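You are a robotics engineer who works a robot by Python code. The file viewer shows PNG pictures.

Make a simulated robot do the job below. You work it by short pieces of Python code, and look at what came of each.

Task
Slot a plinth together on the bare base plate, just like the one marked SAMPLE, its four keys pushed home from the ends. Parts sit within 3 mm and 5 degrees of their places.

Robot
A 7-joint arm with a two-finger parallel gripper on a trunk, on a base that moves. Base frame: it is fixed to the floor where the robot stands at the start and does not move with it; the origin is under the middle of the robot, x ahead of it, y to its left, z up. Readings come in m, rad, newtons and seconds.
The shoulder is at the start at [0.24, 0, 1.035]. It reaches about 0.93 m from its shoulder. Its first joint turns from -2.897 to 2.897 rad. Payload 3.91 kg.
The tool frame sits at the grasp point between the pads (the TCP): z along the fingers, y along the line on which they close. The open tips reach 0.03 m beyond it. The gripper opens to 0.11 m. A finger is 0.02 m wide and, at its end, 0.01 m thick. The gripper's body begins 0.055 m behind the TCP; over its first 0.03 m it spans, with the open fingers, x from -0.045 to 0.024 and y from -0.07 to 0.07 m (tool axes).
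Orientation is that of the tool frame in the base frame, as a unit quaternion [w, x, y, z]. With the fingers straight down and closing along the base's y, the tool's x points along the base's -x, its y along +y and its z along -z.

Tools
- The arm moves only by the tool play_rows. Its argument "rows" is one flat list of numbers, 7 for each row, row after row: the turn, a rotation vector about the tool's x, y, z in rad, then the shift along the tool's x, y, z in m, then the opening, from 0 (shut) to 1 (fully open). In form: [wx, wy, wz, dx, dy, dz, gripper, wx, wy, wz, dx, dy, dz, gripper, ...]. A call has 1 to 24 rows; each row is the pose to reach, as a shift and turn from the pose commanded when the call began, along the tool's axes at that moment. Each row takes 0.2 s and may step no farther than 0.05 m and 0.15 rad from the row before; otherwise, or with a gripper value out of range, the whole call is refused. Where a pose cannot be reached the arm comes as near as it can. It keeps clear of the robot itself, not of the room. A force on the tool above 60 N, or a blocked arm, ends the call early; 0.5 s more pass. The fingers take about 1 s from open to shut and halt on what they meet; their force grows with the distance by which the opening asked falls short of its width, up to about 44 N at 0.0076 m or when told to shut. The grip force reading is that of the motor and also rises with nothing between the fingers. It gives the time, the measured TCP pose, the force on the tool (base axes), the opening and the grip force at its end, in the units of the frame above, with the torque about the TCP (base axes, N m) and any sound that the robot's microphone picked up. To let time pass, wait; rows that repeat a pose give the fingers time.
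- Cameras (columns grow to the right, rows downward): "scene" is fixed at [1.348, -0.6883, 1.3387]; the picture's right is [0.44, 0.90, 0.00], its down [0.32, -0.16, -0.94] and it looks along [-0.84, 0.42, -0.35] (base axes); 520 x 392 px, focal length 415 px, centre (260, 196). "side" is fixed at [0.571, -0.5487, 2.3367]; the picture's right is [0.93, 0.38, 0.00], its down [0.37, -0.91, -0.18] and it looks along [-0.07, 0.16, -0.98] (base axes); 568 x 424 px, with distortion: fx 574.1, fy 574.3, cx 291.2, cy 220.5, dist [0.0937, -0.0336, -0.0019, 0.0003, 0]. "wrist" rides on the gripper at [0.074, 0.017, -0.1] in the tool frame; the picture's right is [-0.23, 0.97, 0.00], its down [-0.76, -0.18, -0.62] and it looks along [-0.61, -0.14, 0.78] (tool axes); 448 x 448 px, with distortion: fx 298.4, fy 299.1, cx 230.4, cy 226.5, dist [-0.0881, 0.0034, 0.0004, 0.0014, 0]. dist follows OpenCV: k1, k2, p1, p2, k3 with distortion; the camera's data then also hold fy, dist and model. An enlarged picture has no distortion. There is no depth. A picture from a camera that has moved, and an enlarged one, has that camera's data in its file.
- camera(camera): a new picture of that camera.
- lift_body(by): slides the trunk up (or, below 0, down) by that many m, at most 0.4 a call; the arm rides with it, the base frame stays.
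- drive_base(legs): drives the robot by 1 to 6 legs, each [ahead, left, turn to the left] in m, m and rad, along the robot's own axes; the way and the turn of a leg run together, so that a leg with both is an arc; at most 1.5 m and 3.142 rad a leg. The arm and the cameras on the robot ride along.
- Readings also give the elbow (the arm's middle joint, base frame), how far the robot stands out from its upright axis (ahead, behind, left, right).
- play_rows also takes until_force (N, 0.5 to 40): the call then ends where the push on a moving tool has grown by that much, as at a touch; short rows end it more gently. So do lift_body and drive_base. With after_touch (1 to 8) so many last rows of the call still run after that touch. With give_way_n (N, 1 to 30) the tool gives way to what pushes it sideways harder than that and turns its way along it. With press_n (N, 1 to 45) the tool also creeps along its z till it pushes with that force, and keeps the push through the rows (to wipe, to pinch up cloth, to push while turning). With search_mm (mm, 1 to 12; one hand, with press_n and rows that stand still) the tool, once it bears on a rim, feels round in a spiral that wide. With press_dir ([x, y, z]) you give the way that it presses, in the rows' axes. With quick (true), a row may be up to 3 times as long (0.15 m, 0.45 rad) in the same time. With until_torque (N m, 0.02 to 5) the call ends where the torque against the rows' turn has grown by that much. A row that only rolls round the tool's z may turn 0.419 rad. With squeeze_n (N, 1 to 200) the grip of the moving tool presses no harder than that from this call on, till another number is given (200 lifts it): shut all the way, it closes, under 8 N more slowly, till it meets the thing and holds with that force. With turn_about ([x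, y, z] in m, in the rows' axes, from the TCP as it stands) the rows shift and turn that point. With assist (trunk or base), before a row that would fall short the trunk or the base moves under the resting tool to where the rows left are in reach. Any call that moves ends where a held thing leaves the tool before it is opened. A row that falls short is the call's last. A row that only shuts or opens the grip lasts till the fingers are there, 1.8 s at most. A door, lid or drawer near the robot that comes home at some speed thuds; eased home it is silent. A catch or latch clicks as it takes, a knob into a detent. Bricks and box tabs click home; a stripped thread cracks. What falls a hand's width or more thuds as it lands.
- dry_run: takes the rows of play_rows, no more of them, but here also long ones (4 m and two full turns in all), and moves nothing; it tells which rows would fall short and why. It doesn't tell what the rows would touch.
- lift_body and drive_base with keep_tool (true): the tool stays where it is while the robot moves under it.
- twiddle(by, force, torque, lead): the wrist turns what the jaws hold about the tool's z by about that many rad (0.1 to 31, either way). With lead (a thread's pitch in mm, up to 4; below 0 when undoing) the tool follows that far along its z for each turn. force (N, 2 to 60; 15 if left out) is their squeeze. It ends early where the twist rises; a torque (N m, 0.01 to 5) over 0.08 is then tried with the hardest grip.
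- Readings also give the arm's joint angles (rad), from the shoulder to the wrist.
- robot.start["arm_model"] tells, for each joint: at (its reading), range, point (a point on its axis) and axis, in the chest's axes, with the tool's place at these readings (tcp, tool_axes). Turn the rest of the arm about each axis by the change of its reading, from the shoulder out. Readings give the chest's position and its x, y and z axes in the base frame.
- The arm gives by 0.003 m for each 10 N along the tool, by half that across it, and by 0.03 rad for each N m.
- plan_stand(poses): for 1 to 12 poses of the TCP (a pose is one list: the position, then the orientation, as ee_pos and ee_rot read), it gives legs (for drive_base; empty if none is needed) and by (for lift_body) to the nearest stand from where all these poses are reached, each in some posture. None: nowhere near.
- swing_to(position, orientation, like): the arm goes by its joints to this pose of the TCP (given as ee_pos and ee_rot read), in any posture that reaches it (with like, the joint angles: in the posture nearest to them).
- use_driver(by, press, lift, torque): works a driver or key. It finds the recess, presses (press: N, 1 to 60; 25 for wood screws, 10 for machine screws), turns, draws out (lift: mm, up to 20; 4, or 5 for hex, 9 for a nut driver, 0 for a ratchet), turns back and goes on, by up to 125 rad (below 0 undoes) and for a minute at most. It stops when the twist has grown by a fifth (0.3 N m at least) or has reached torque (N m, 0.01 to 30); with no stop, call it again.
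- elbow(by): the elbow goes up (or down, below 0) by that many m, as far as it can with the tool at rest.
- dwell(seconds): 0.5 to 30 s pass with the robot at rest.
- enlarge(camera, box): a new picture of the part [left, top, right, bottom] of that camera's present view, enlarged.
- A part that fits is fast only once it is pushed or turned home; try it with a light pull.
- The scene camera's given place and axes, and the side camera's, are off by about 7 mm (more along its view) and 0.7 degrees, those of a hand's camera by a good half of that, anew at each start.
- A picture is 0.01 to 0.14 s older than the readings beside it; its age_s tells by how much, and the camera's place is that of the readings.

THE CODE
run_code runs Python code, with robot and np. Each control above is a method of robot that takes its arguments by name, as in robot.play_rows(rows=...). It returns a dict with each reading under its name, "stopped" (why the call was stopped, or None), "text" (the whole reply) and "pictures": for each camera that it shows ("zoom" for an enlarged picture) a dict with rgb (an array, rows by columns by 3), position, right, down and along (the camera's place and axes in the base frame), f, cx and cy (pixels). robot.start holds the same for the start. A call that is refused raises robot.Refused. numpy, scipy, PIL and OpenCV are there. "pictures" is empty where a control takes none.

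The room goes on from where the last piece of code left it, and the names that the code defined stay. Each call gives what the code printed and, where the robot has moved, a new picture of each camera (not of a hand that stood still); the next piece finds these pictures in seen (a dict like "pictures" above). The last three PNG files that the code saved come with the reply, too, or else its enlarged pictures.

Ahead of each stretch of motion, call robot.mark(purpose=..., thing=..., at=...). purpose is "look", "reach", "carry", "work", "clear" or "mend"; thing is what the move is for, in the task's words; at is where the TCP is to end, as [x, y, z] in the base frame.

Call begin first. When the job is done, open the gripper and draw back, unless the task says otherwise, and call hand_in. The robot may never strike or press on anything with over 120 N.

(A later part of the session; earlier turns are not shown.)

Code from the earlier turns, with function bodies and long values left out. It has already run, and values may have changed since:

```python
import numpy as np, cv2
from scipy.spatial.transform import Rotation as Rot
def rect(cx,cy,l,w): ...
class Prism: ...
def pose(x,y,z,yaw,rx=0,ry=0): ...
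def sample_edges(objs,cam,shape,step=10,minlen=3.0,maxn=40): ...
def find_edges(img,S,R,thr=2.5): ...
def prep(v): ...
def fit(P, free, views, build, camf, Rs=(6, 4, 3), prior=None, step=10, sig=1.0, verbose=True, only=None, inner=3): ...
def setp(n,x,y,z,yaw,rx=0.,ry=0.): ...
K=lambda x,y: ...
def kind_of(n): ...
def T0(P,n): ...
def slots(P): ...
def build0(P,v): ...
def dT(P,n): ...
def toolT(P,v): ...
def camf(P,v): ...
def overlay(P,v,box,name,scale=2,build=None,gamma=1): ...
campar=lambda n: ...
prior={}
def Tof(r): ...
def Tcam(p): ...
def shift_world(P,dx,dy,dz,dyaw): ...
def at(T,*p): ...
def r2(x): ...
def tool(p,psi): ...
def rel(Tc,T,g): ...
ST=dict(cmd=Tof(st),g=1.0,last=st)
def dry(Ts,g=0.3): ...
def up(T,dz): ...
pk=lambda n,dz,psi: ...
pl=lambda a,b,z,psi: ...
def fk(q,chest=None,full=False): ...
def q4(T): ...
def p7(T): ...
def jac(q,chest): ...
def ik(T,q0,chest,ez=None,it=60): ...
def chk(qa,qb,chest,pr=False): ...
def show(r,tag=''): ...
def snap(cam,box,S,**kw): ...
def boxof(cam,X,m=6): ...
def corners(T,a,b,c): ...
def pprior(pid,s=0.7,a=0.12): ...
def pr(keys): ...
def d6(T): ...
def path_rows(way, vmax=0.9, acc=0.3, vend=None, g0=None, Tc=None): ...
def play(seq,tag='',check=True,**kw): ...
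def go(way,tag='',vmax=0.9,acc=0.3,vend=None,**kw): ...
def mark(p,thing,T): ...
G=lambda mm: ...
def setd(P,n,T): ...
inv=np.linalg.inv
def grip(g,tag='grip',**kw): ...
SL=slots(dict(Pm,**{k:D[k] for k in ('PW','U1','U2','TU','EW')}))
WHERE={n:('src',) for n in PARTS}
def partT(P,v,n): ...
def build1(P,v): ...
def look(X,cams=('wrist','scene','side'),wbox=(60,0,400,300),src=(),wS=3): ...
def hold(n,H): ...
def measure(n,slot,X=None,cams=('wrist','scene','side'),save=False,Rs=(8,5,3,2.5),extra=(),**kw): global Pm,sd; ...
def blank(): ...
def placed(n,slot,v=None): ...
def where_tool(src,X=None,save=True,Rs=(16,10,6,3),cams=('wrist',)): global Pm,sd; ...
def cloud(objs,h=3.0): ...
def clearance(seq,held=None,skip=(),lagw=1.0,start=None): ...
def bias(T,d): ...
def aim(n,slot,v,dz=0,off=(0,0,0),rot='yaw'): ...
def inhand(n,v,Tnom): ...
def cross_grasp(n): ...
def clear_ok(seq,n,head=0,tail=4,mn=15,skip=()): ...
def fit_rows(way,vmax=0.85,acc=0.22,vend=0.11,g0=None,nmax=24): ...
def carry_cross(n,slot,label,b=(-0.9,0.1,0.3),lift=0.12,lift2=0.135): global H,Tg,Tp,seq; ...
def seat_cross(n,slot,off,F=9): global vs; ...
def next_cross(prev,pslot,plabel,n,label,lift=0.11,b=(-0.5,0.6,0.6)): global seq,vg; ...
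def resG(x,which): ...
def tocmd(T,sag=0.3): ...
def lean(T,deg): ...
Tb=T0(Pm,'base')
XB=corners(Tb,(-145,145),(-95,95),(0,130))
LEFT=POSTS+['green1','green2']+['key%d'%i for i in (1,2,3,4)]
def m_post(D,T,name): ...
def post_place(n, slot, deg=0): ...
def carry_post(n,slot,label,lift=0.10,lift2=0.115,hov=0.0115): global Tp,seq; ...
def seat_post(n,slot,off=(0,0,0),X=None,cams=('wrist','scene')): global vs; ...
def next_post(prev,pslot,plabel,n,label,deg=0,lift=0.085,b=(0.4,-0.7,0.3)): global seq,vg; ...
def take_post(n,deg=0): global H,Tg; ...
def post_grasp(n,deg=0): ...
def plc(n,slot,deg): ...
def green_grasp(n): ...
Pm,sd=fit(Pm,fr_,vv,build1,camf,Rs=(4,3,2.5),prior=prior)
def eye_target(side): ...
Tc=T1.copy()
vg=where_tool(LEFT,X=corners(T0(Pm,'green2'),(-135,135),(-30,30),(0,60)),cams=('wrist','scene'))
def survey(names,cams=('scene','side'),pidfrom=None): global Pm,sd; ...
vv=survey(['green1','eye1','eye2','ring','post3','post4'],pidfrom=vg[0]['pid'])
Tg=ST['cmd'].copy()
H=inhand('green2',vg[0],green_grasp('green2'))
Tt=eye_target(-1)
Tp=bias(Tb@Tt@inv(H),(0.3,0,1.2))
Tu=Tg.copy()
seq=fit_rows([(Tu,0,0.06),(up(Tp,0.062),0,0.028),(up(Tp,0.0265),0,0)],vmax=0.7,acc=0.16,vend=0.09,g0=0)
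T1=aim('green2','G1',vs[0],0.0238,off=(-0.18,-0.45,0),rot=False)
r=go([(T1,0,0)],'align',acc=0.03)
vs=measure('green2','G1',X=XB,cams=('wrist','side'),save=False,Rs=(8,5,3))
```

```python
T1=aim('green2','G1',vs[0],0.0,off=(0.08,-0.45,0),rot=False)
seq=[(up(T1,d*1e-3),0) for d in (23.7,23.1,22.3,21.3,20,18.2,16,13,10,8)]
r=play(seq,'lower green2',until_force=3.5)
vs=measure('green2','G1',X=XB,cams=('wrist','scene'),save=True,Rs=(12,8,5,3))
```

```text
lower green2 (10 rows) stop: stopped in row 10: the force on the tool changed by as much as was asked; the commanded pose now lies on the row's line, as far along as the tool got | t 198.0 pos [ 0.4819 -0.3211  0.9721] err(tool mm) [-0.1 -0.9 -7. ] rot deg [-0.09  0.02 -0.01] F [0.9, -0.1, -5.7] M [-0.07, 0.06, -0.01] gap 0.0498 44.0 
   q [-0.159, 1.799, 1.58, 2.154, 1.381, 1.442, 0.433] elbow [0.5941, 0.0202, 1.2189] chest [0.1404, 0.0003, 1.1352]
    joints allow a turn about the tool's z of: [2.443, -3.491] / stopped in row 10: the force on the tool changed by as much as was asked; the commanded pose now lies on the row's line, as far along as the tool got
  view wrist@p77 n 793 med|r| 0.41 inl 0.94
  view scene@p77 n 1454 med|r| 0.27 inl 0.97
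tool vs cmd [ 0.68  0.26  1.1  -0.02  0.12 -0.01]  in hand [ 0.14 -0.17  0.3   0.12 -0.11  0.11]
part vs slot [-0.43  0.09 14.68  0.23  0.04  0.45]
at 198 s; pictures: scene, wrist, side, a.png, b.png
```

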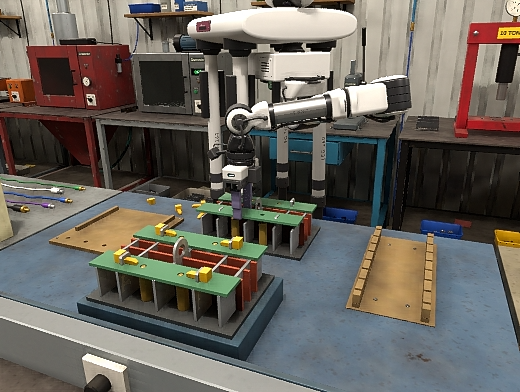

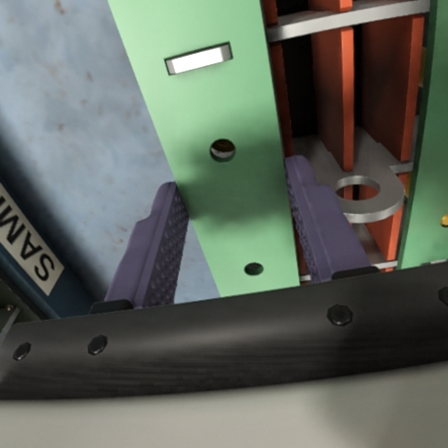

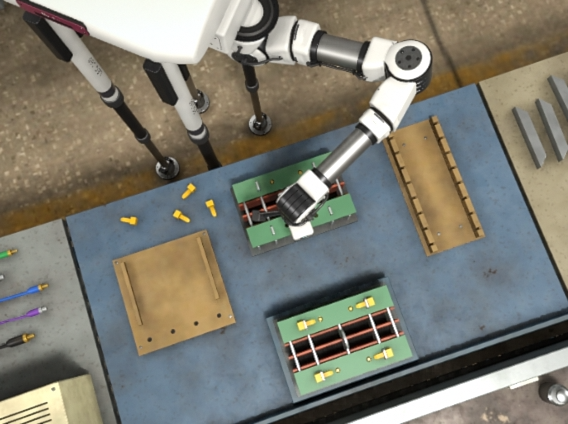

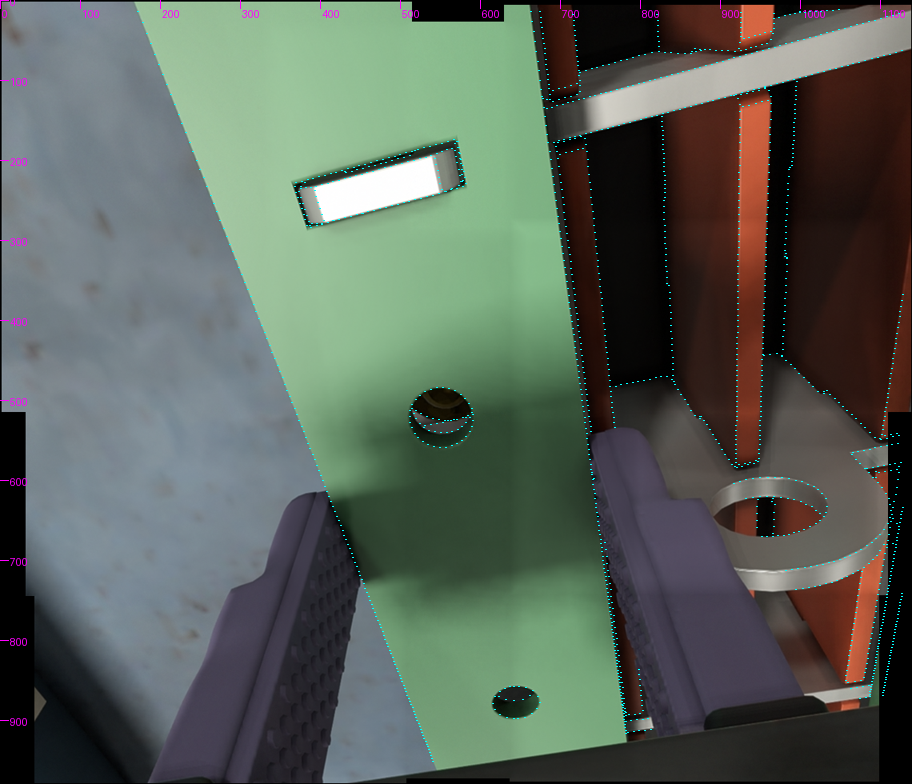

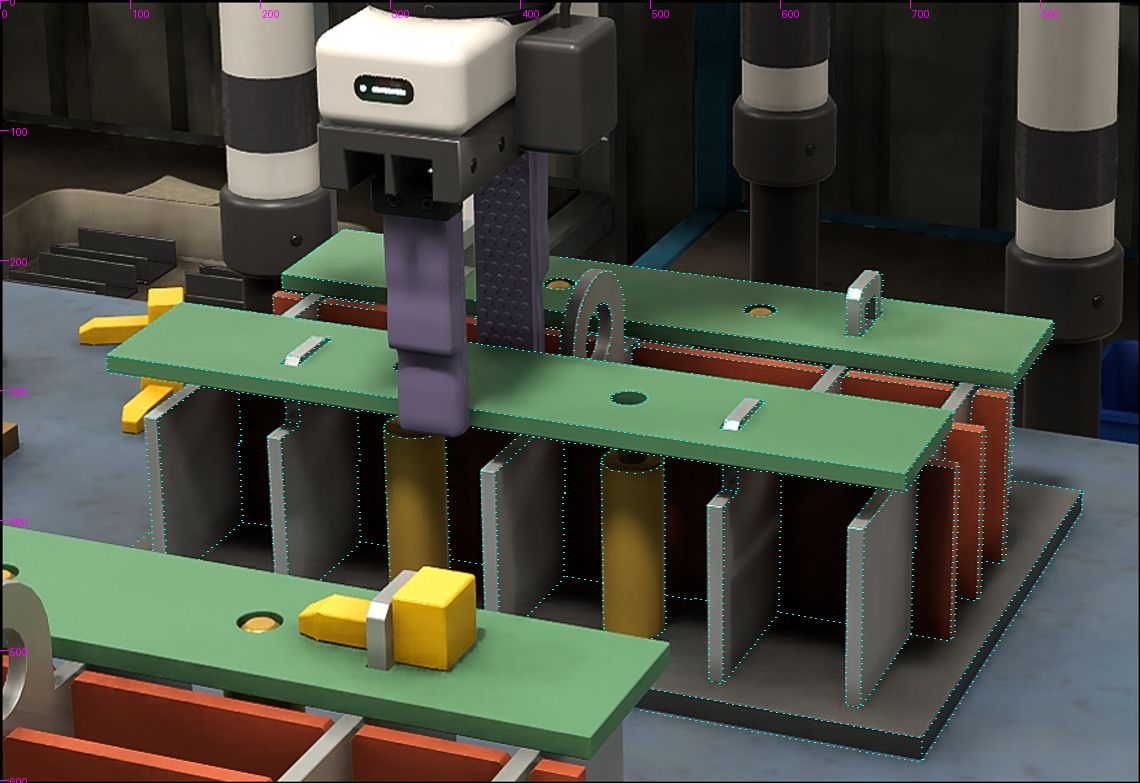

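```python
Tc=T1.copy(); Tc[2,3]=toolT(Pm,vs[0])[2,3]+0.0005; ST['cmd']=Tc.copy(); vs[0]['cmd']=Tc.copy()
T1=aim('green2','G1',vs[0],0.0,off=(-0.15,-0.1,0),rot=False)
seq=[(up(T1,d*1e-3),0) for d in (13.8,12.3,10.4,8.4,6.4,4.6,3,1.5,0.2,-0.8)]
r=play(seq,'seat green2',until_force=9)
if r['stopped']: ST['cmd']=T1.copy(); ST['cmd'][2,3]=r['ee_pos'][2]
vs=measure('green2','G1',X=XB,cams=('wrist','scene'),save=True,Rs=(12,8,5,3))
```

```text
seat green2 (10 rows) stop: None | t 200.2 pos [ 0.4823 -0.3199  0.9581] err(tool mm) [-0.9 -0.1 -2.1] rot deg [-0.24  0.09 -0.12] F [0.7, -0.2, 3.7] M [0.15, 0.23, -0.04] gap 0.0498 44.4 
   q [-0.154, 1.784, 1.611, 2.154, 1.407, 1.426, 0.431] elbow [0.5951, 0.0171, 1.2097] chest [0.1401, 0.0005, 1.1354]
    joints allow a turn about the tool's z of: [2.443, -3.491]
  view wrist@p78 n 703 med|r| 0.44 inl 0.96
  view scene@p78 n 1558 med|r| 0.23 inl 0.97
tool vs cmd [ 0.59 -0.67 -1.24 -0.37  0.07  0.  ]  in hand [ 0.17 -0.17  0.15  0.06 -0.05  0.09]
part vs slot [-0.06  0.03  0.8   0.43  0.02  0.41]
at 200 s; pictures: scene, wrist, side, a.png, b.png
```

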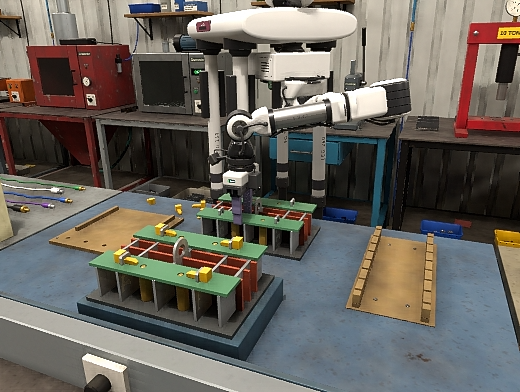

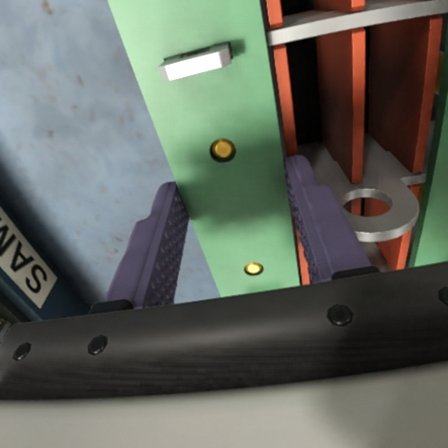

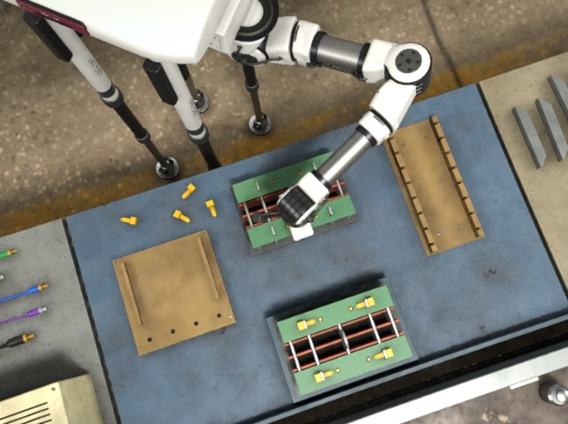

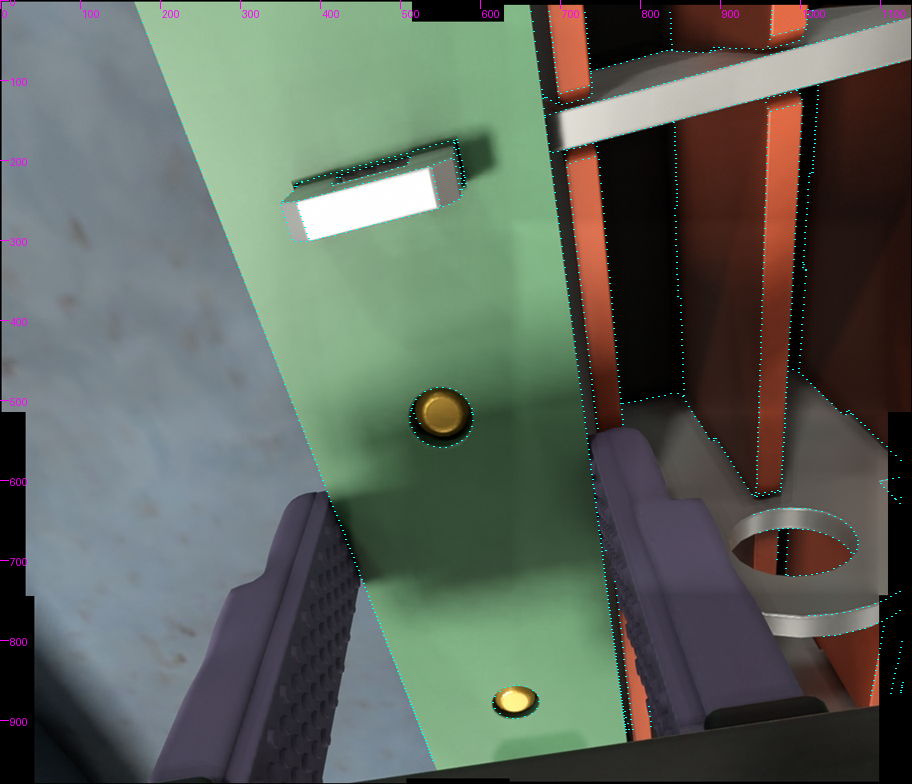

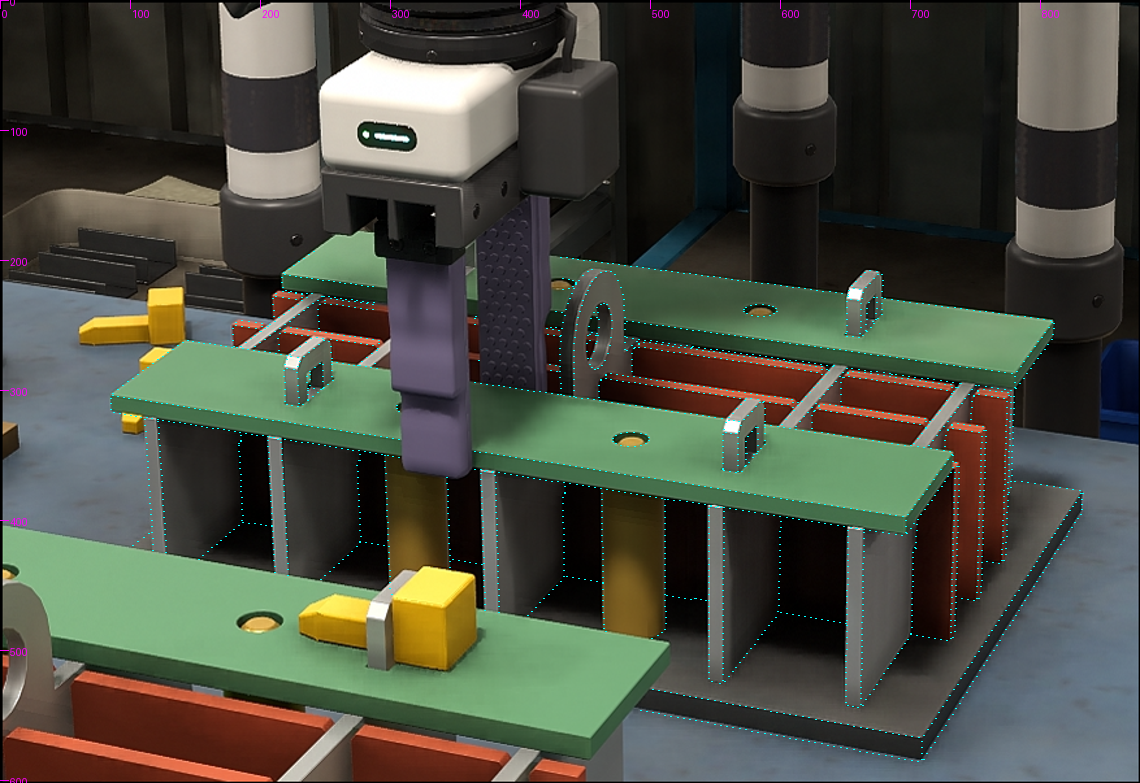

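```python
placed('green2','G1',vs[0]); Pm['at_green2.2']=0.5; Pm['at_green2.3']=0.
KEYS=['key%d'%i for i in (1,2,3,4)]; FLIP={'key1':0,'key4':0,'key3':180,'key2':180}
def key_grasp(n): return tool(at(T0(Pm,n),-12.5,0,33.5),Pm[n+'.yaw']+FLIP[n])
def reach_key(n,label,plabel,g_open,lift=0.08,b=(0,0,0.7),first=None):
    global vg,seq
    Tc=ST['cmd'].copy(); Tg=bias(key_grasp(n),b)
    Tu=Tg.copy(); Tu[2,3]=Tc[2,3]+lift-0.01
    seq=fit_rows([(up(Tc,lift),G(g_open),0.03),(Tu,G(34),0.065),(Tg,G(34),0)],vmax=0.85,acc=0.25,vend=0.09,g0=G(g_open))
    seq=[(T,G(34) if i>=4 else G(g_open)) for i,(T,g) in enumerate(seq)]
    clear_ok(seq,None,head=4,tail=6,mn=12)
    mark('clear',plabel,up(Tc,0.06))
    grip(G(g_open),'open')
    mark('reach',label,Tg)
    play(seq,'to '+n)
    vg=where_tool(KEYS,X=corners(T0(Pm,n),(-40,40),(-40,40),(0,50)),cams=('wrist',))
    print('tool vs ideal',d6(inv(key_grasp(n))@toolT(Pm,vg[0])))
for n in KEYS:
    T=key_grasp(n); print(n,dry([up(ST['cmd'],0.08),up(T,0.13),T]))
reach_key('key1','first yellow key','second green strip',56)
vv=survey(['green1','green2','eye1','eye2'],pidfrom=vg[0]['pid'])
overlay(Pm,vv[0],None,'b.png',1.3,build=build1)
```

```text
key1 every row is in reach
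key2 every row is in reach
key3 every row is in reach
key4 every row is in reach
 clearance hand [1, 3, 4, 22, 45, 54, 56, 60, 60, 60, 60, 60, 50, 32, 20, 16, 16, 16, 16]
open (1 rows) stop: None | t 201.4 pos [ 0.4824 -0.32    0.9582] err(tool mm) [-0.9 -0.3 -2.2] rot deg [-0.35  0.05 -0.12] F [-0.2, -0.1, 0.9] M [0.0, -0.01, -0.03] gap 0.0558 0.0 
   q [-0.154, 1.784, 1.611, 2.152, 1.407, 1.426, 0.433] elbow [0.5951, 0.0171, 1.2097] chest [0.1401, 0.0004, 1.1353]
    mean force: [0.35, -0.51, -1.71] / joints allow a turn about the tool's z of: [2.443, -3.491]
to key1 (18 rows) stop: None | t 205.3 pos [ 0.1907 -0.3208  0.8903] err(tool mm) [-0.   1.6  2. ] rot deg [ 0.   0.  -0.1] F [0.3, 0.1, -0.6] M [0.0, 0.01, 0.01] gap 0.0338 0.1 
   q [0.56, 1.775, 1.787, 2.398, 1.59, 1.274, -1.011] elbow [0.5225, -0.2155, 1.2032] chest [0.1401, 0.0004, 1.1353]
    joints allow a turn about the tool's z of: [4.014, -1.92]
  view wrist@p80 n 413 med|r| 0.46 inl 0.90
tool vs cmd [ 0.86  0.96  2.   -0.05  0.07 -0.04]
tool vs ideal [ 0.86  0.96  1.3  -0.05  0.07 -0.04]
  view scene@p80 n 1755 med|r| 0.21 inl 0.98
  view side@p80 n 1807 med|r| 0.21 inl 0.90
green1 G0 [-0.22 -0.2   0.33  0.2   0.    0.42]
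green2 G1 [-0.02 -0.03  0.46  0.17 -0.01  0.4 ]
eye1 C3 [-0.2   0.06  0.58 -0.03 -0.03  0.04]
eye2 C1 [ 0.63 -0.18  0.52 -0.07 -0.01  0.13]
at 205 s; pictures: scene, wrist, side, a.png, b.png
```

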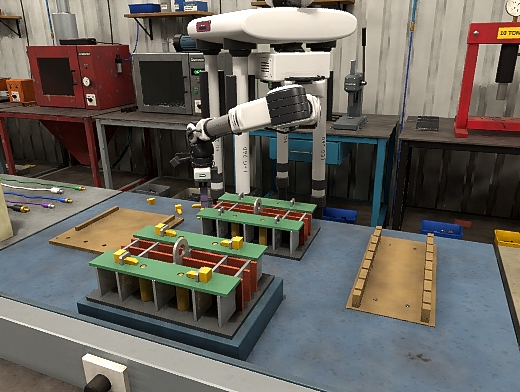

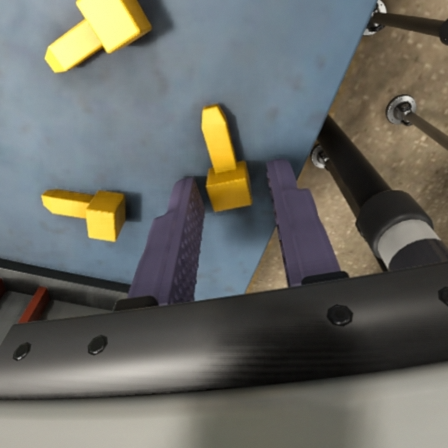

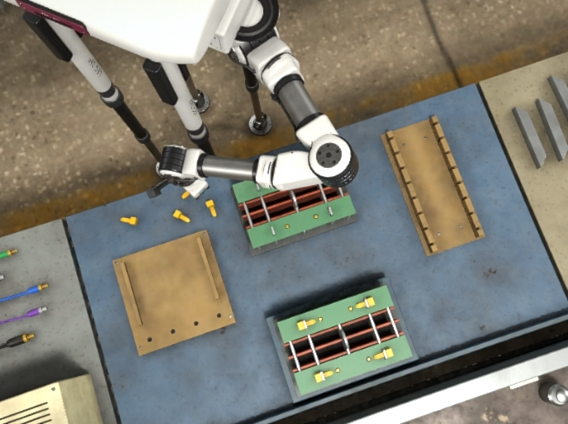

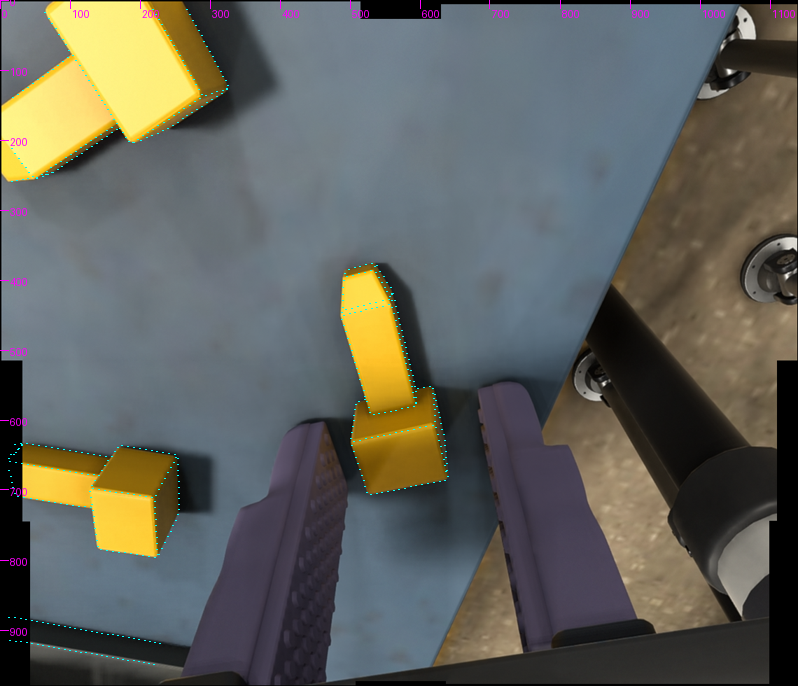

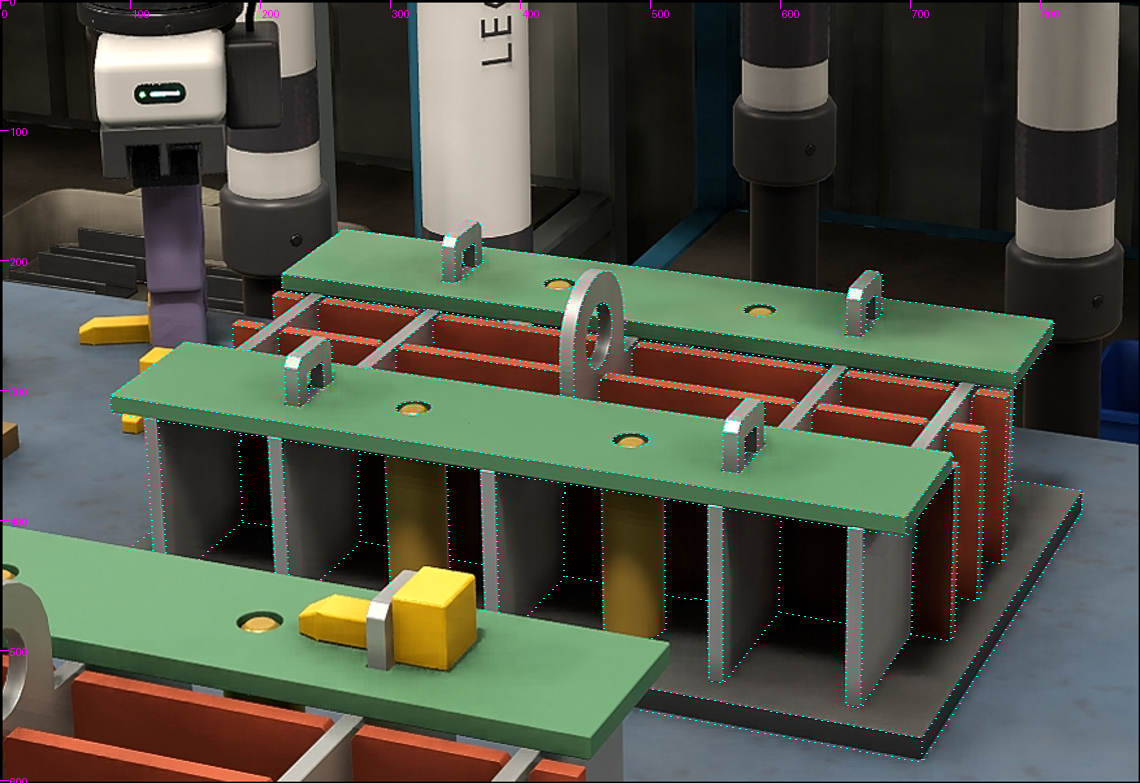

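```python
class Wire(Prism):
    def __init__(s,name,E,T): s.name,s.E,s.T,s.use,s.loops,s.n0,s.n1=name,np.array(E,float),T,True,[rect(0,0,.01,.01)],0,0.01
    def edges(s,C): return (s.E*1e-3)@s.T[:3,:3].T+s.T[:3,3] if s.use else np.zeros((0,2,3))
    def hides(s,X,C,eps=0.5): return np.zeros(len(X),bool)
def m_key(D,T,name):
    s=D['KSW']/2; t=D['KTW']/2; a=D['KSL']; b=D['KTL']; h=D['KSH']; k=D['KTH']
    E=[]
    for y in (-1,1): E+=[[(0,y*s,0),(a,y*s,0)],[(0,y*s,h),(a,y*s,h)],[(a,y*s,0),(b,y*t,0)],[(a,y*s,h),(b,y*t,k)],[(b,y*t,0),(b,y*t,k)],[(0,y*s,0),(0,y*s,h)]]
    E+=[[(b,-t,0),(b,t,0)],[(b,-t,k),(b,t,k)],[(0,-s,h),(0,s,h)]]
    return [Prism(name,[rect(-D['KL']/2,0,D['KL'],D['KW'])],0,D['KH'],T),
            Prism(name+'_sh',[np.array([[0,-s],[a,-s],[a,s],[0,s]])],0,h,T,edges=False),
            Prism(name+'_tip',[np.array([[a,-s],[b,-t],[b,t],[a,s]])],0,k,T,edges=False),Wire(name+'_w',E,T)]
KSLOT={'K0':('eye1',1,1,'green1'),'K1':('eye2',-1,1,'green1'),'K2':('eye1',1,-1,'green2'),'K3':('eye2',-1,-1,'green2')}
def key_target(slot):
    e,a,b,g=KSLOT[slot]; v=dict(where=WHERE)
    Te=partT(Pm,v,e)@pose(-b*Pm['EW'],a*2.5,0,0)@pose(0,0,70,0)
    z=at(partT(Pm,v,g),a*85,0,Pm['GT'])[2]
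    yaw=np.degrees(np.arctan2(Te[1,1],Te[0,1]))+(180 if a>0 else 0)
    return pose(Te[0,3]*1000,Te[1,3]*1000,z*1000,yaw)
def carry_key(n,slot,label,via=None,b=(0.3,0,0.6)):
    global Tg,Tp,H,seq
    Tg=ST['cmd'].copy(); H=inhand(n,vg[0],key_grasp(n)); H[:3,:3]=(inv(key_grasp(n))@T0(Pm,n))[:3,:3]
    if WHERE[n][0]!='held':
        r=grip(0.0); assert 0.014<r['finger_gap']<0.02
        hold(n,H)
    Tp=bias(key_target(slot)@pose(-33,0,1.8,0)@inv(H),b)
    zc=Tp[2,3]+(0.055 if slot in('K0','K2') else 0.035); Tu=Tg.copy(); Tu[2,3]=zc; Tv=Tp.copy(); Tv[2,3]=zc
    way=[(Tu,0,0.06)]
    if via is not None:
        Tm=Tv.copy(); Tm[:2,3]=at(Tb,*via,0)[:2]; way.append((Tm,0,0.08))
    seq=fit_rows(way+[(Tv,0,0.03),(Tp,0,0)],vmax=0.8,acc=0.22,vend=0.09,g0=0)
    clear_ok(seq,n,head=1,tail=5,mn=13)
    mark('carry',label,Tp); play(seq,'carry '+n)
def measure_key(n,slot,cams=('wrist','scene'),Rs=(12,8,5,3),extra=()):
    global vs
    Tk=key_target(slot)
    vs=measure(n,slot,X=corners(Tk,(-70,60),(-40,40),(-20,40)),cams=cams,Rs=Rs,extra=extra)
    e=d6(inv(key_target(slot))@partT(Pm,vs[0],n)); print('key vs eye',e)
    overlay(Pm,vs[0],None,'a.png',0.7,build=build1); overlay(Pm,vs[1],None,'b.png',1.8,build=build1)
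    return e
carry_key('key1','K2','first yellow key')
e=measure_key('key1','K2')
```

```text
grip (1 rows) stop: None | t 206.3 pos [ 0.1907 -0.3208  0.8903] err(tool mm) [-0.   1.6  2. ] rot deg [-0.07  0.09 -0.1 ] F [-0.3, -0.3, -0.7] M [-0.06, -0.03, -0.05] gap 0.0167 44.2 
   q [0.56, 1.775, 1.787, 2.398, 1.59, 1.274, -1.011] elbow [0.5196, -0.2172, 1.2019] chest [0.1401, 0.0004, 1.1353]
    mean force: [0.18, 0.01, 0.05] / joints allow a turn about the tool's z of: [4.014, -1.92]
 clearance part [35, 35, 37, 53, 60, 60, 58, 54, 41, 41, 28, 27, 28, 38, 38, 28, 14, 5, 5, 3, 3]
 clearance hand [32, 36, 38, 54, 60, 60, 59, 49, 43, 43, 29, 29, 33, 43, 42, 41, 31, 18, 10, 5, 5]
carry key1 (20 rows) stop: None | t 210.7 pos [ 0.5855 -0.2299  0.9667] err(tool mm) [0.  0.1 0.3] rot deg [-0.17 -0.19 -0.19] F [-0.4, -0.3, -0.6] M [-0.02, -0.02, -0.01] gap 0.0167 43.9 
   q [-0.466, 1.628, 1.499, 2.107, 1.484, 1.609, 0.777] elbow [0.5751, 0.1299, 1.1562] chest [0.1408, 0.0001, 1.1325]
    joints allow a turn about the tool's z of: [2.094, -3.84]
  view wrist@p82 n 680 med|r| 0.36 inl 0.95
  view scene@p82 n 1152 med|r| 0.23 inl 0.97
tool vs cmd [ 0.31 -0.82  0.92 -0.31 -0.11 -0.22]  in hand [ 0.3  -0.06 -0.07 -0.09  0.23 -0.54]
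part vs slot [-32.3    0.43   1.86  -0.4    0.33  -0.28]
key vs eye [-32.75   0.64   1.39  -0.4    0.33  -0.32]
at 211 s; pictures: scene, wrist, side, a.png, b.png
```

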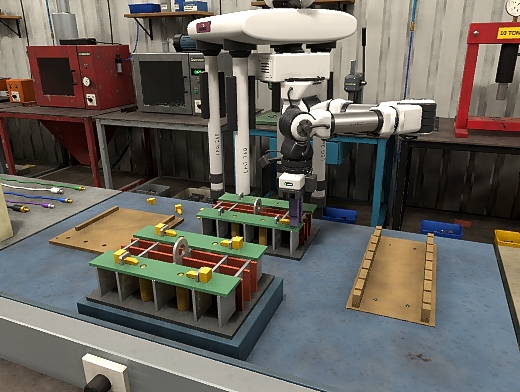

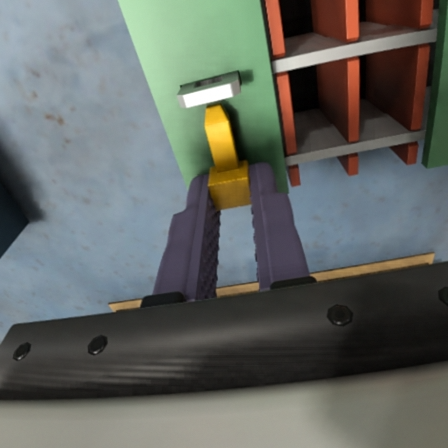

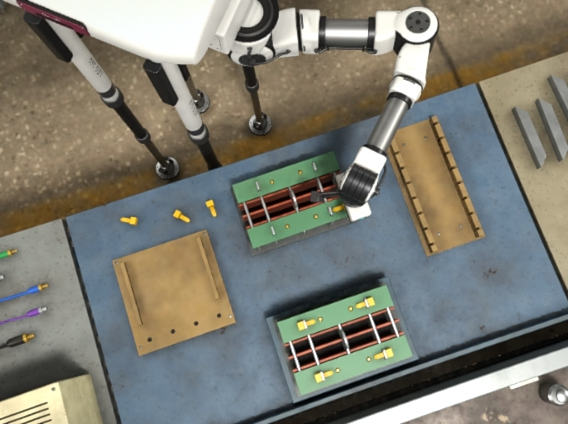

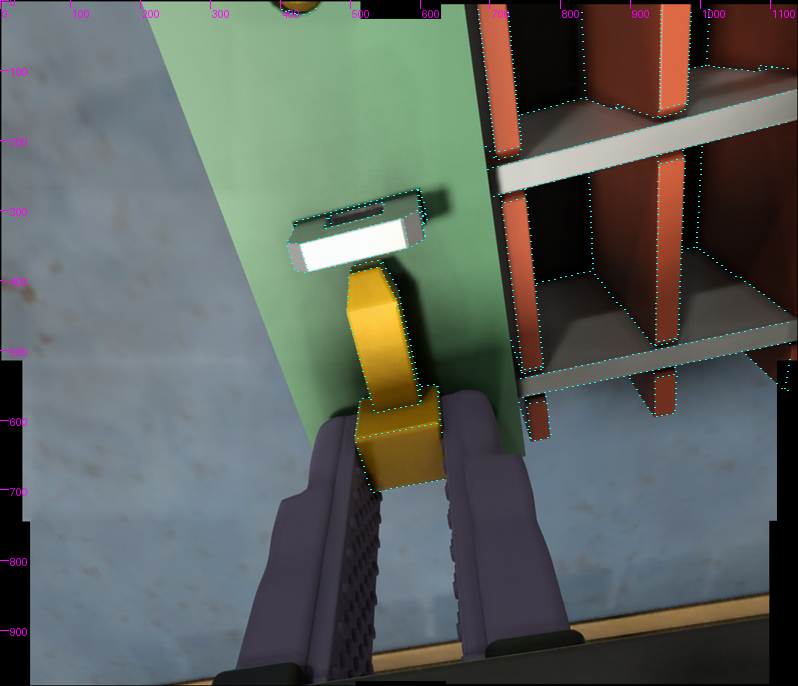

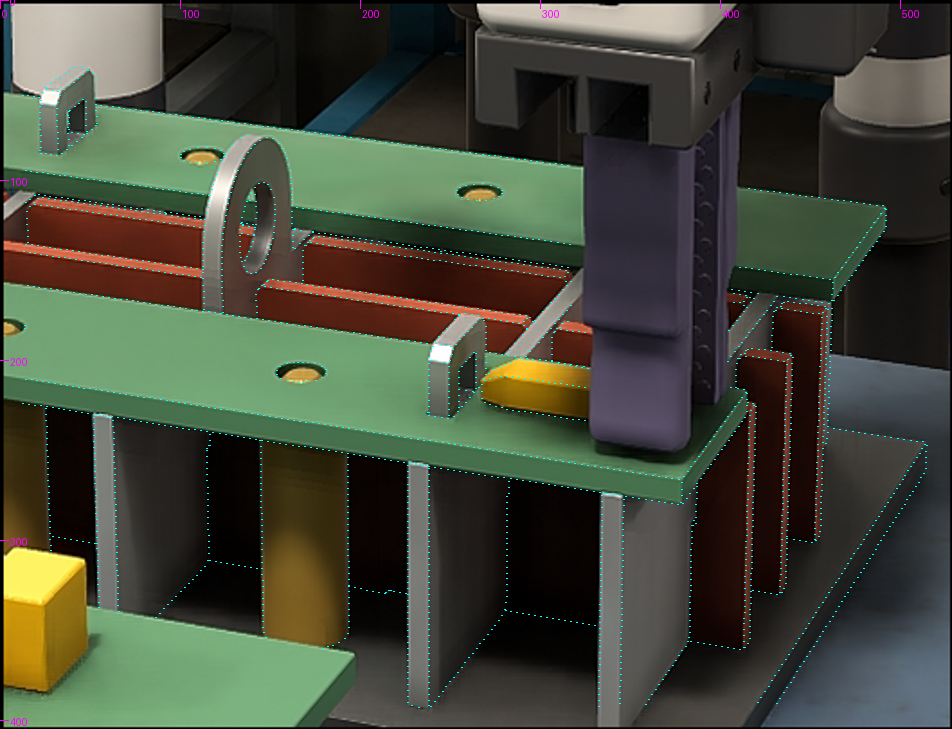

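```python
def push_key(n,slot,y=0.0,z=0.35,F=7,xs=(-30.5,-27.5,-24,-20,-15.5,-11,-7,-3.7,-1.2,0.5,1.6)):
    v=vs[0]; have=partT(Pm,v,n); Tk=key_target(slot)
    def at_x(x):
        d=at(Tk,x,y,z)-have[:3,3]; T=v['cmd'].copy(); T[:3,3]+=d; return T
    seq=[(at_x(x),0) for x in xs]
    mark('work','yellow key, pushed home through its eye',seq[-1][0])
    r=play(seq,'push '+n,until_force=F)
    if r['stopped']:
        x=(inv(Tk)@Tof(r)@inv(toolT(Pm,v))@have)[0,3]*1000; ST['cmd']=at_x(x)
    return measure_key(n,slot,Rs=(14,8,5,3))
e=push_key('key1','K2',y=0.15)
```

```text
push key1 (11 rows) stop: None | t 213.2 pos [ 0.5604 -0.2521  0.9638] err(tool mm) [-0.8 -0.6  2.2] rot deg [-0.11 -0.04 -0.08] F [4.0, 2.9, 0.9] M [0.02, -0.05, 0.07] gap 0.0167 44.4 
   q [-0.401, 1.632, 1.503, 2.135, 1.482, 1.599, 0.686] elbow [0.5849, 0.11, 1.1588] chest [0.1409, 0.0004, 1.1325]
    joints allow a turn about the tool's z of: [2.269, -3.84]
  view wrist@p83 n 710 med|r| 0.44 inl 0.91
  view scene@p83 n 1131 med|r| 0.31 inl 0.94
tool vs cmd [-1.54 -0.51  1.47 -0.18  0.32 -0.18]  in hand [ 0.29 -0.05 -0.02 -0.07 -0.   -0.5 ]
part vs slot [ 0.43 -0.27  0.42 -0.25 -0.32 -0.28]
key vs eye [-0.02 -0.09 -0.06 -0.25 -0.32 -0.32]
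at 213 s; pictures: scene, wrist, side, a.png, b.png
```

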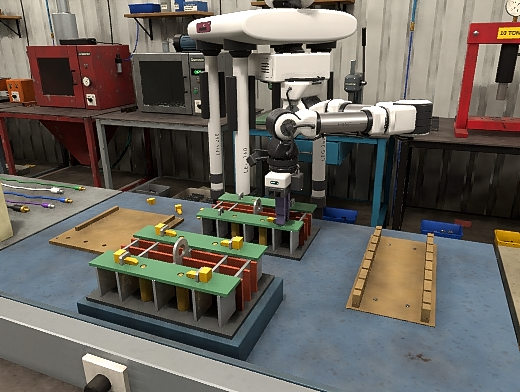

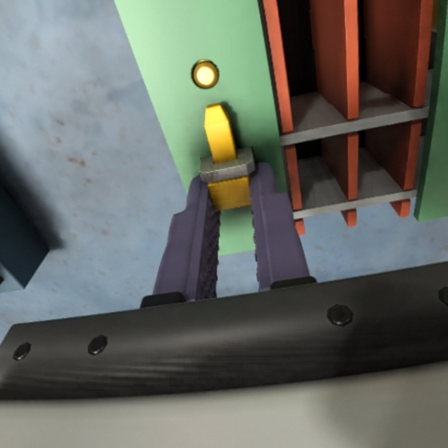

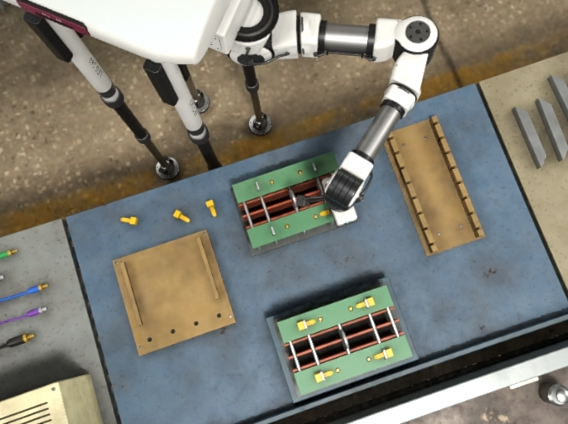

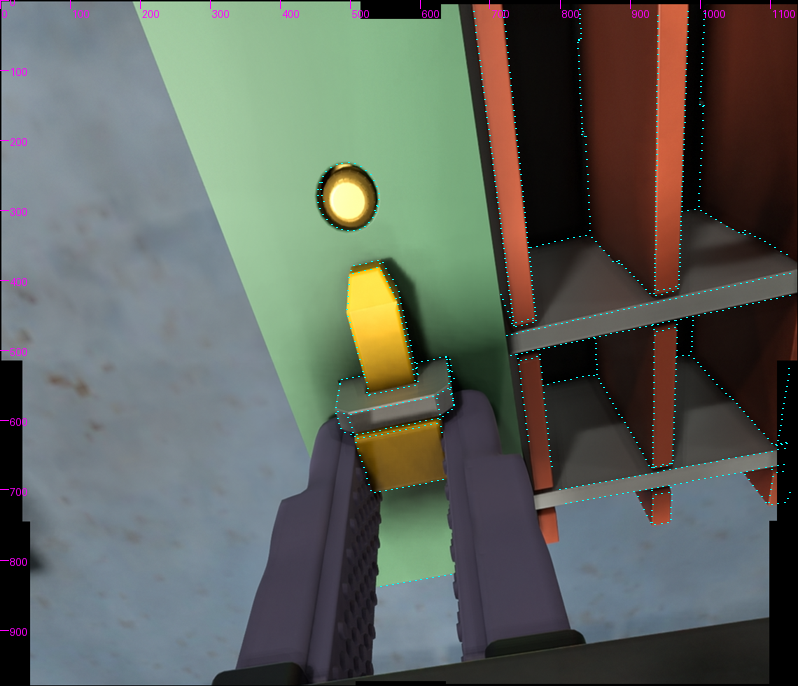

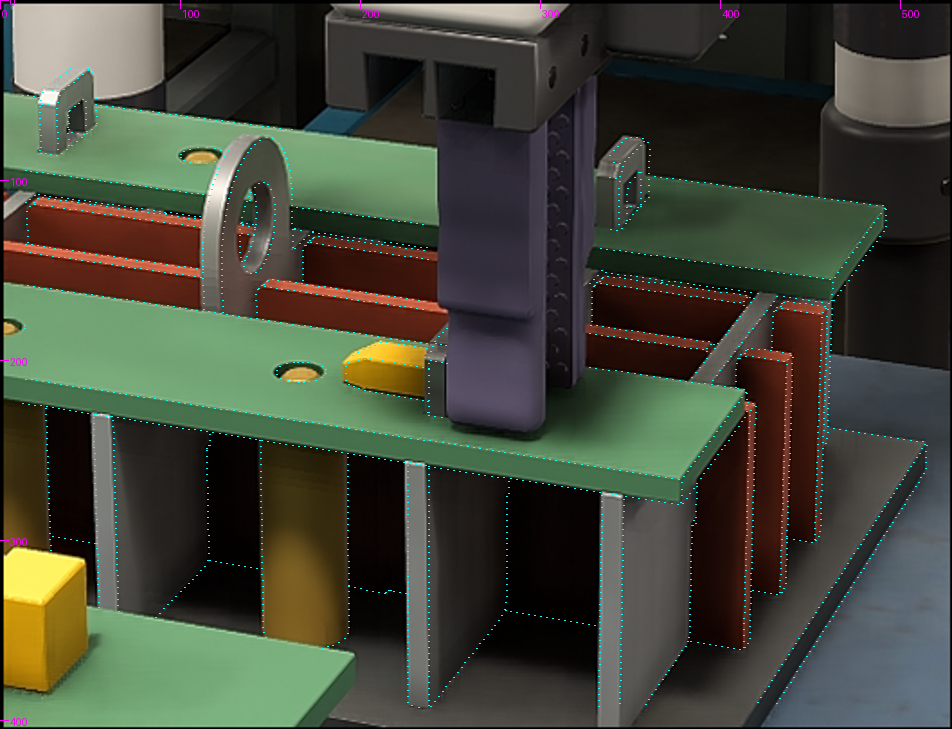

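```python
def refit(n,names):
    global Pm,sd
    fr_=campar(vs[0]['pid'])+campar(WHERE[n][2])
    for m in names: fr_+=['at_%s.%d'%(m,j) for j in ((0,1) if m.startswith('post') else (0,1,3,5))]
    Pm,sd=fit(Pm,fr_,vs,build1,camf,Rs=(6,4,3),prior=prior)
    for m in names: print(m,np.round([Pm['at_%s.%d'%(m,j)] for j in range(6)],2))
refit('key1',['eye1','green1','green2','red3','red2','plain2','post4'])
print('key vs eye',d6(inv(key_target('K2'))@partT(Pm,vs[0],'key1')))
def reach_key(n,label,plabel,g_open,lift=0.075,b=(0.5,0.5,1.3),back=None,via=None):
    global vg,seq
    Tc=ST['cmd'].copy(); Tg=bias(key_grasp(n),b)
    Tu=Tg.copy(); Tu[2,3]=Tc[2,3]+lift-0.01
    T1_=up(Tc,lift)
    if back is not None: T1_[:3,3]-=back[:3,0]*0.006
    way=[(T1_,G(g_open),0.035)]
    if via is not None:
        Tm=T1_.copy(); Tm[:2,3]=at(Tb,*via,0)[:2]; way.append((Tm,G(34),0.08))
    seq=fit_rows(way+[(Tu,G(34),0.065),(Tg,G(34),0)],vmax=0.85,acc=0.25,vend=0.09,g0=G(g_open))
    seq=[(T,G(34) if i>=3 else G(g_open)) for i,(T,g) in enumerate(seq)]
    clear_ok(seq,None,head=4,tail=6,mn=12)
    mark('clear',plabel,up(Tc,0.06))
    grip(G(g_open),'open')
    mark('reach',label,Tg)
    play(seq,'to '+n)
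    vg=where_tool(KEYS,X=corners(T0(Pm,n),(-40,40),(-40,40),(0,50)),cams=('wrist','scene'))
    print('tool vs ideal',d6(inv(key_grasp(n))@toolT(Pm,vg[0])))
placed('key1','K2',vs[0])
reach_key('key4','second yellow key','first yellow key',30,back=key_target('K2'))
vv=survey(['green1','green2','eye1','eye2','key1'],pidfrom=vg[0]['pid'])
print('key vs eye',d6(inv(key_target('K2'))@partT(Pm,vv[0],'key1')))
overlay(Pm,vv[0],None,'b.png',1.3,build=build1)
```

```text
view wrist@p83 n 711 med|r| 0.27 inl 0.96
  view scene@p83 n 1135 med|r| 0.26 inl 0.97
eye1 [-0.26  0.12  0.58  0.67 -0.03 -0.  ]
green1 [-0.54  0.01  0.33  0.15  0.    0.45]
green2 [-0.45 -0.1   0.46  0.19 -0.01  0.4 ]
red3 [-0.28 -0.03  0.42 -0.11  0.01  0.11]
red2 [-0.29  0.11  0.49  0.05  0.01  0.13]
plain2 [-0.18 -0.47  0.65  0.05  0.03  0.16]
post4 [  0.34   0.15   0.18   0.     0.   -41.18]
key vs eye [-0.37  0.03  0.04 -0.26 -0.04 -0.41]
 clearance hand [5, 5, 17, 40, 50, 46, 46, 60, 60, 60, 60, 60, 60, 60, 60, 60, 60, 52, 31, 16, 8, 8, 8, 8]
open (1 rows) stop: None | t 214.4 pos [ 0.5603 -0.2523  0.9639] err(tool mm) [-0.6 -0.7  2.1] rot deg [-0.07 -0.15 -0.08] F [0.2, 0.8, -0.1] M [-0.02, -0.01, 0.01] gap 0.0301 0.1 
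   q [-0.401, 1.634, 1.503, 2.135, 1.482, 1.599, 0.686] elbow [0.5829, 0.1081, 1.1597] chest [0.1407, 0.0001, 1.1325]
    mean force: [0.55, 0.57, 0.37] / joints allow a turn about the tool's z of: [2.269, -3.84]
to key4 (23 rows) stop: None | t 219.4 pos [ 0.0937 -0.4612  0.8929] err(tool mm) [-0.   1.7  0. ] rot deg [ 0.01 -0.11 -0.14] F [-0.8, -0.5, 0.1] M [0.0, 0.0, -0.01] gap 0.0337 0.1 
   q [0.97, 1.703, 1.761, 1.862, 1.497, 1.354, 0.101] elbow [0.4103, -0.314, 1.1719] chest [0.1394, 0.0001, 1.1326]
    joints allow a turn about the tool's z of: [2.793, -3.142]
  view wrist@p85 n 148 med|r| 0.31 inl 0.97
  view scene@p85 n 93 med|r| 0.32 inl 0.88
tool vs cmd [ 1.81  0.34  1.03  0.14 -0.05 -0.08]
tool vs ideal [ 1.31 -0.16 -0.27  0.14 -0.05 -0.08]
  view scene@p85 n 1800 med|r| 0.20 inl 0.98
  view side@p85 n 1773 med|r| 0.24 inl 0.91
green1 G0 [ 0.09 -0.28  0.41  0.2  -0.01  0.38]
green2 G1 [ 0.01 -0.03  0.47  0.16 -0.    0.39]
eye1 C3 [-0.25  0.05  0.57  0.09 -0.04  0.  ]
eye2 C1 [ 0.62 -0.24  0.52 -0.08 -0.01  0.12]
key1 K2 [ 0.24 -0.23  0.43 -0.23  0.   -0.12]
key vs eye [-0.41  0.01 -0.05 -0.23  0.   -0.12]
at 219 s; pictures: scene, wrist, side, a.png, b.png
```

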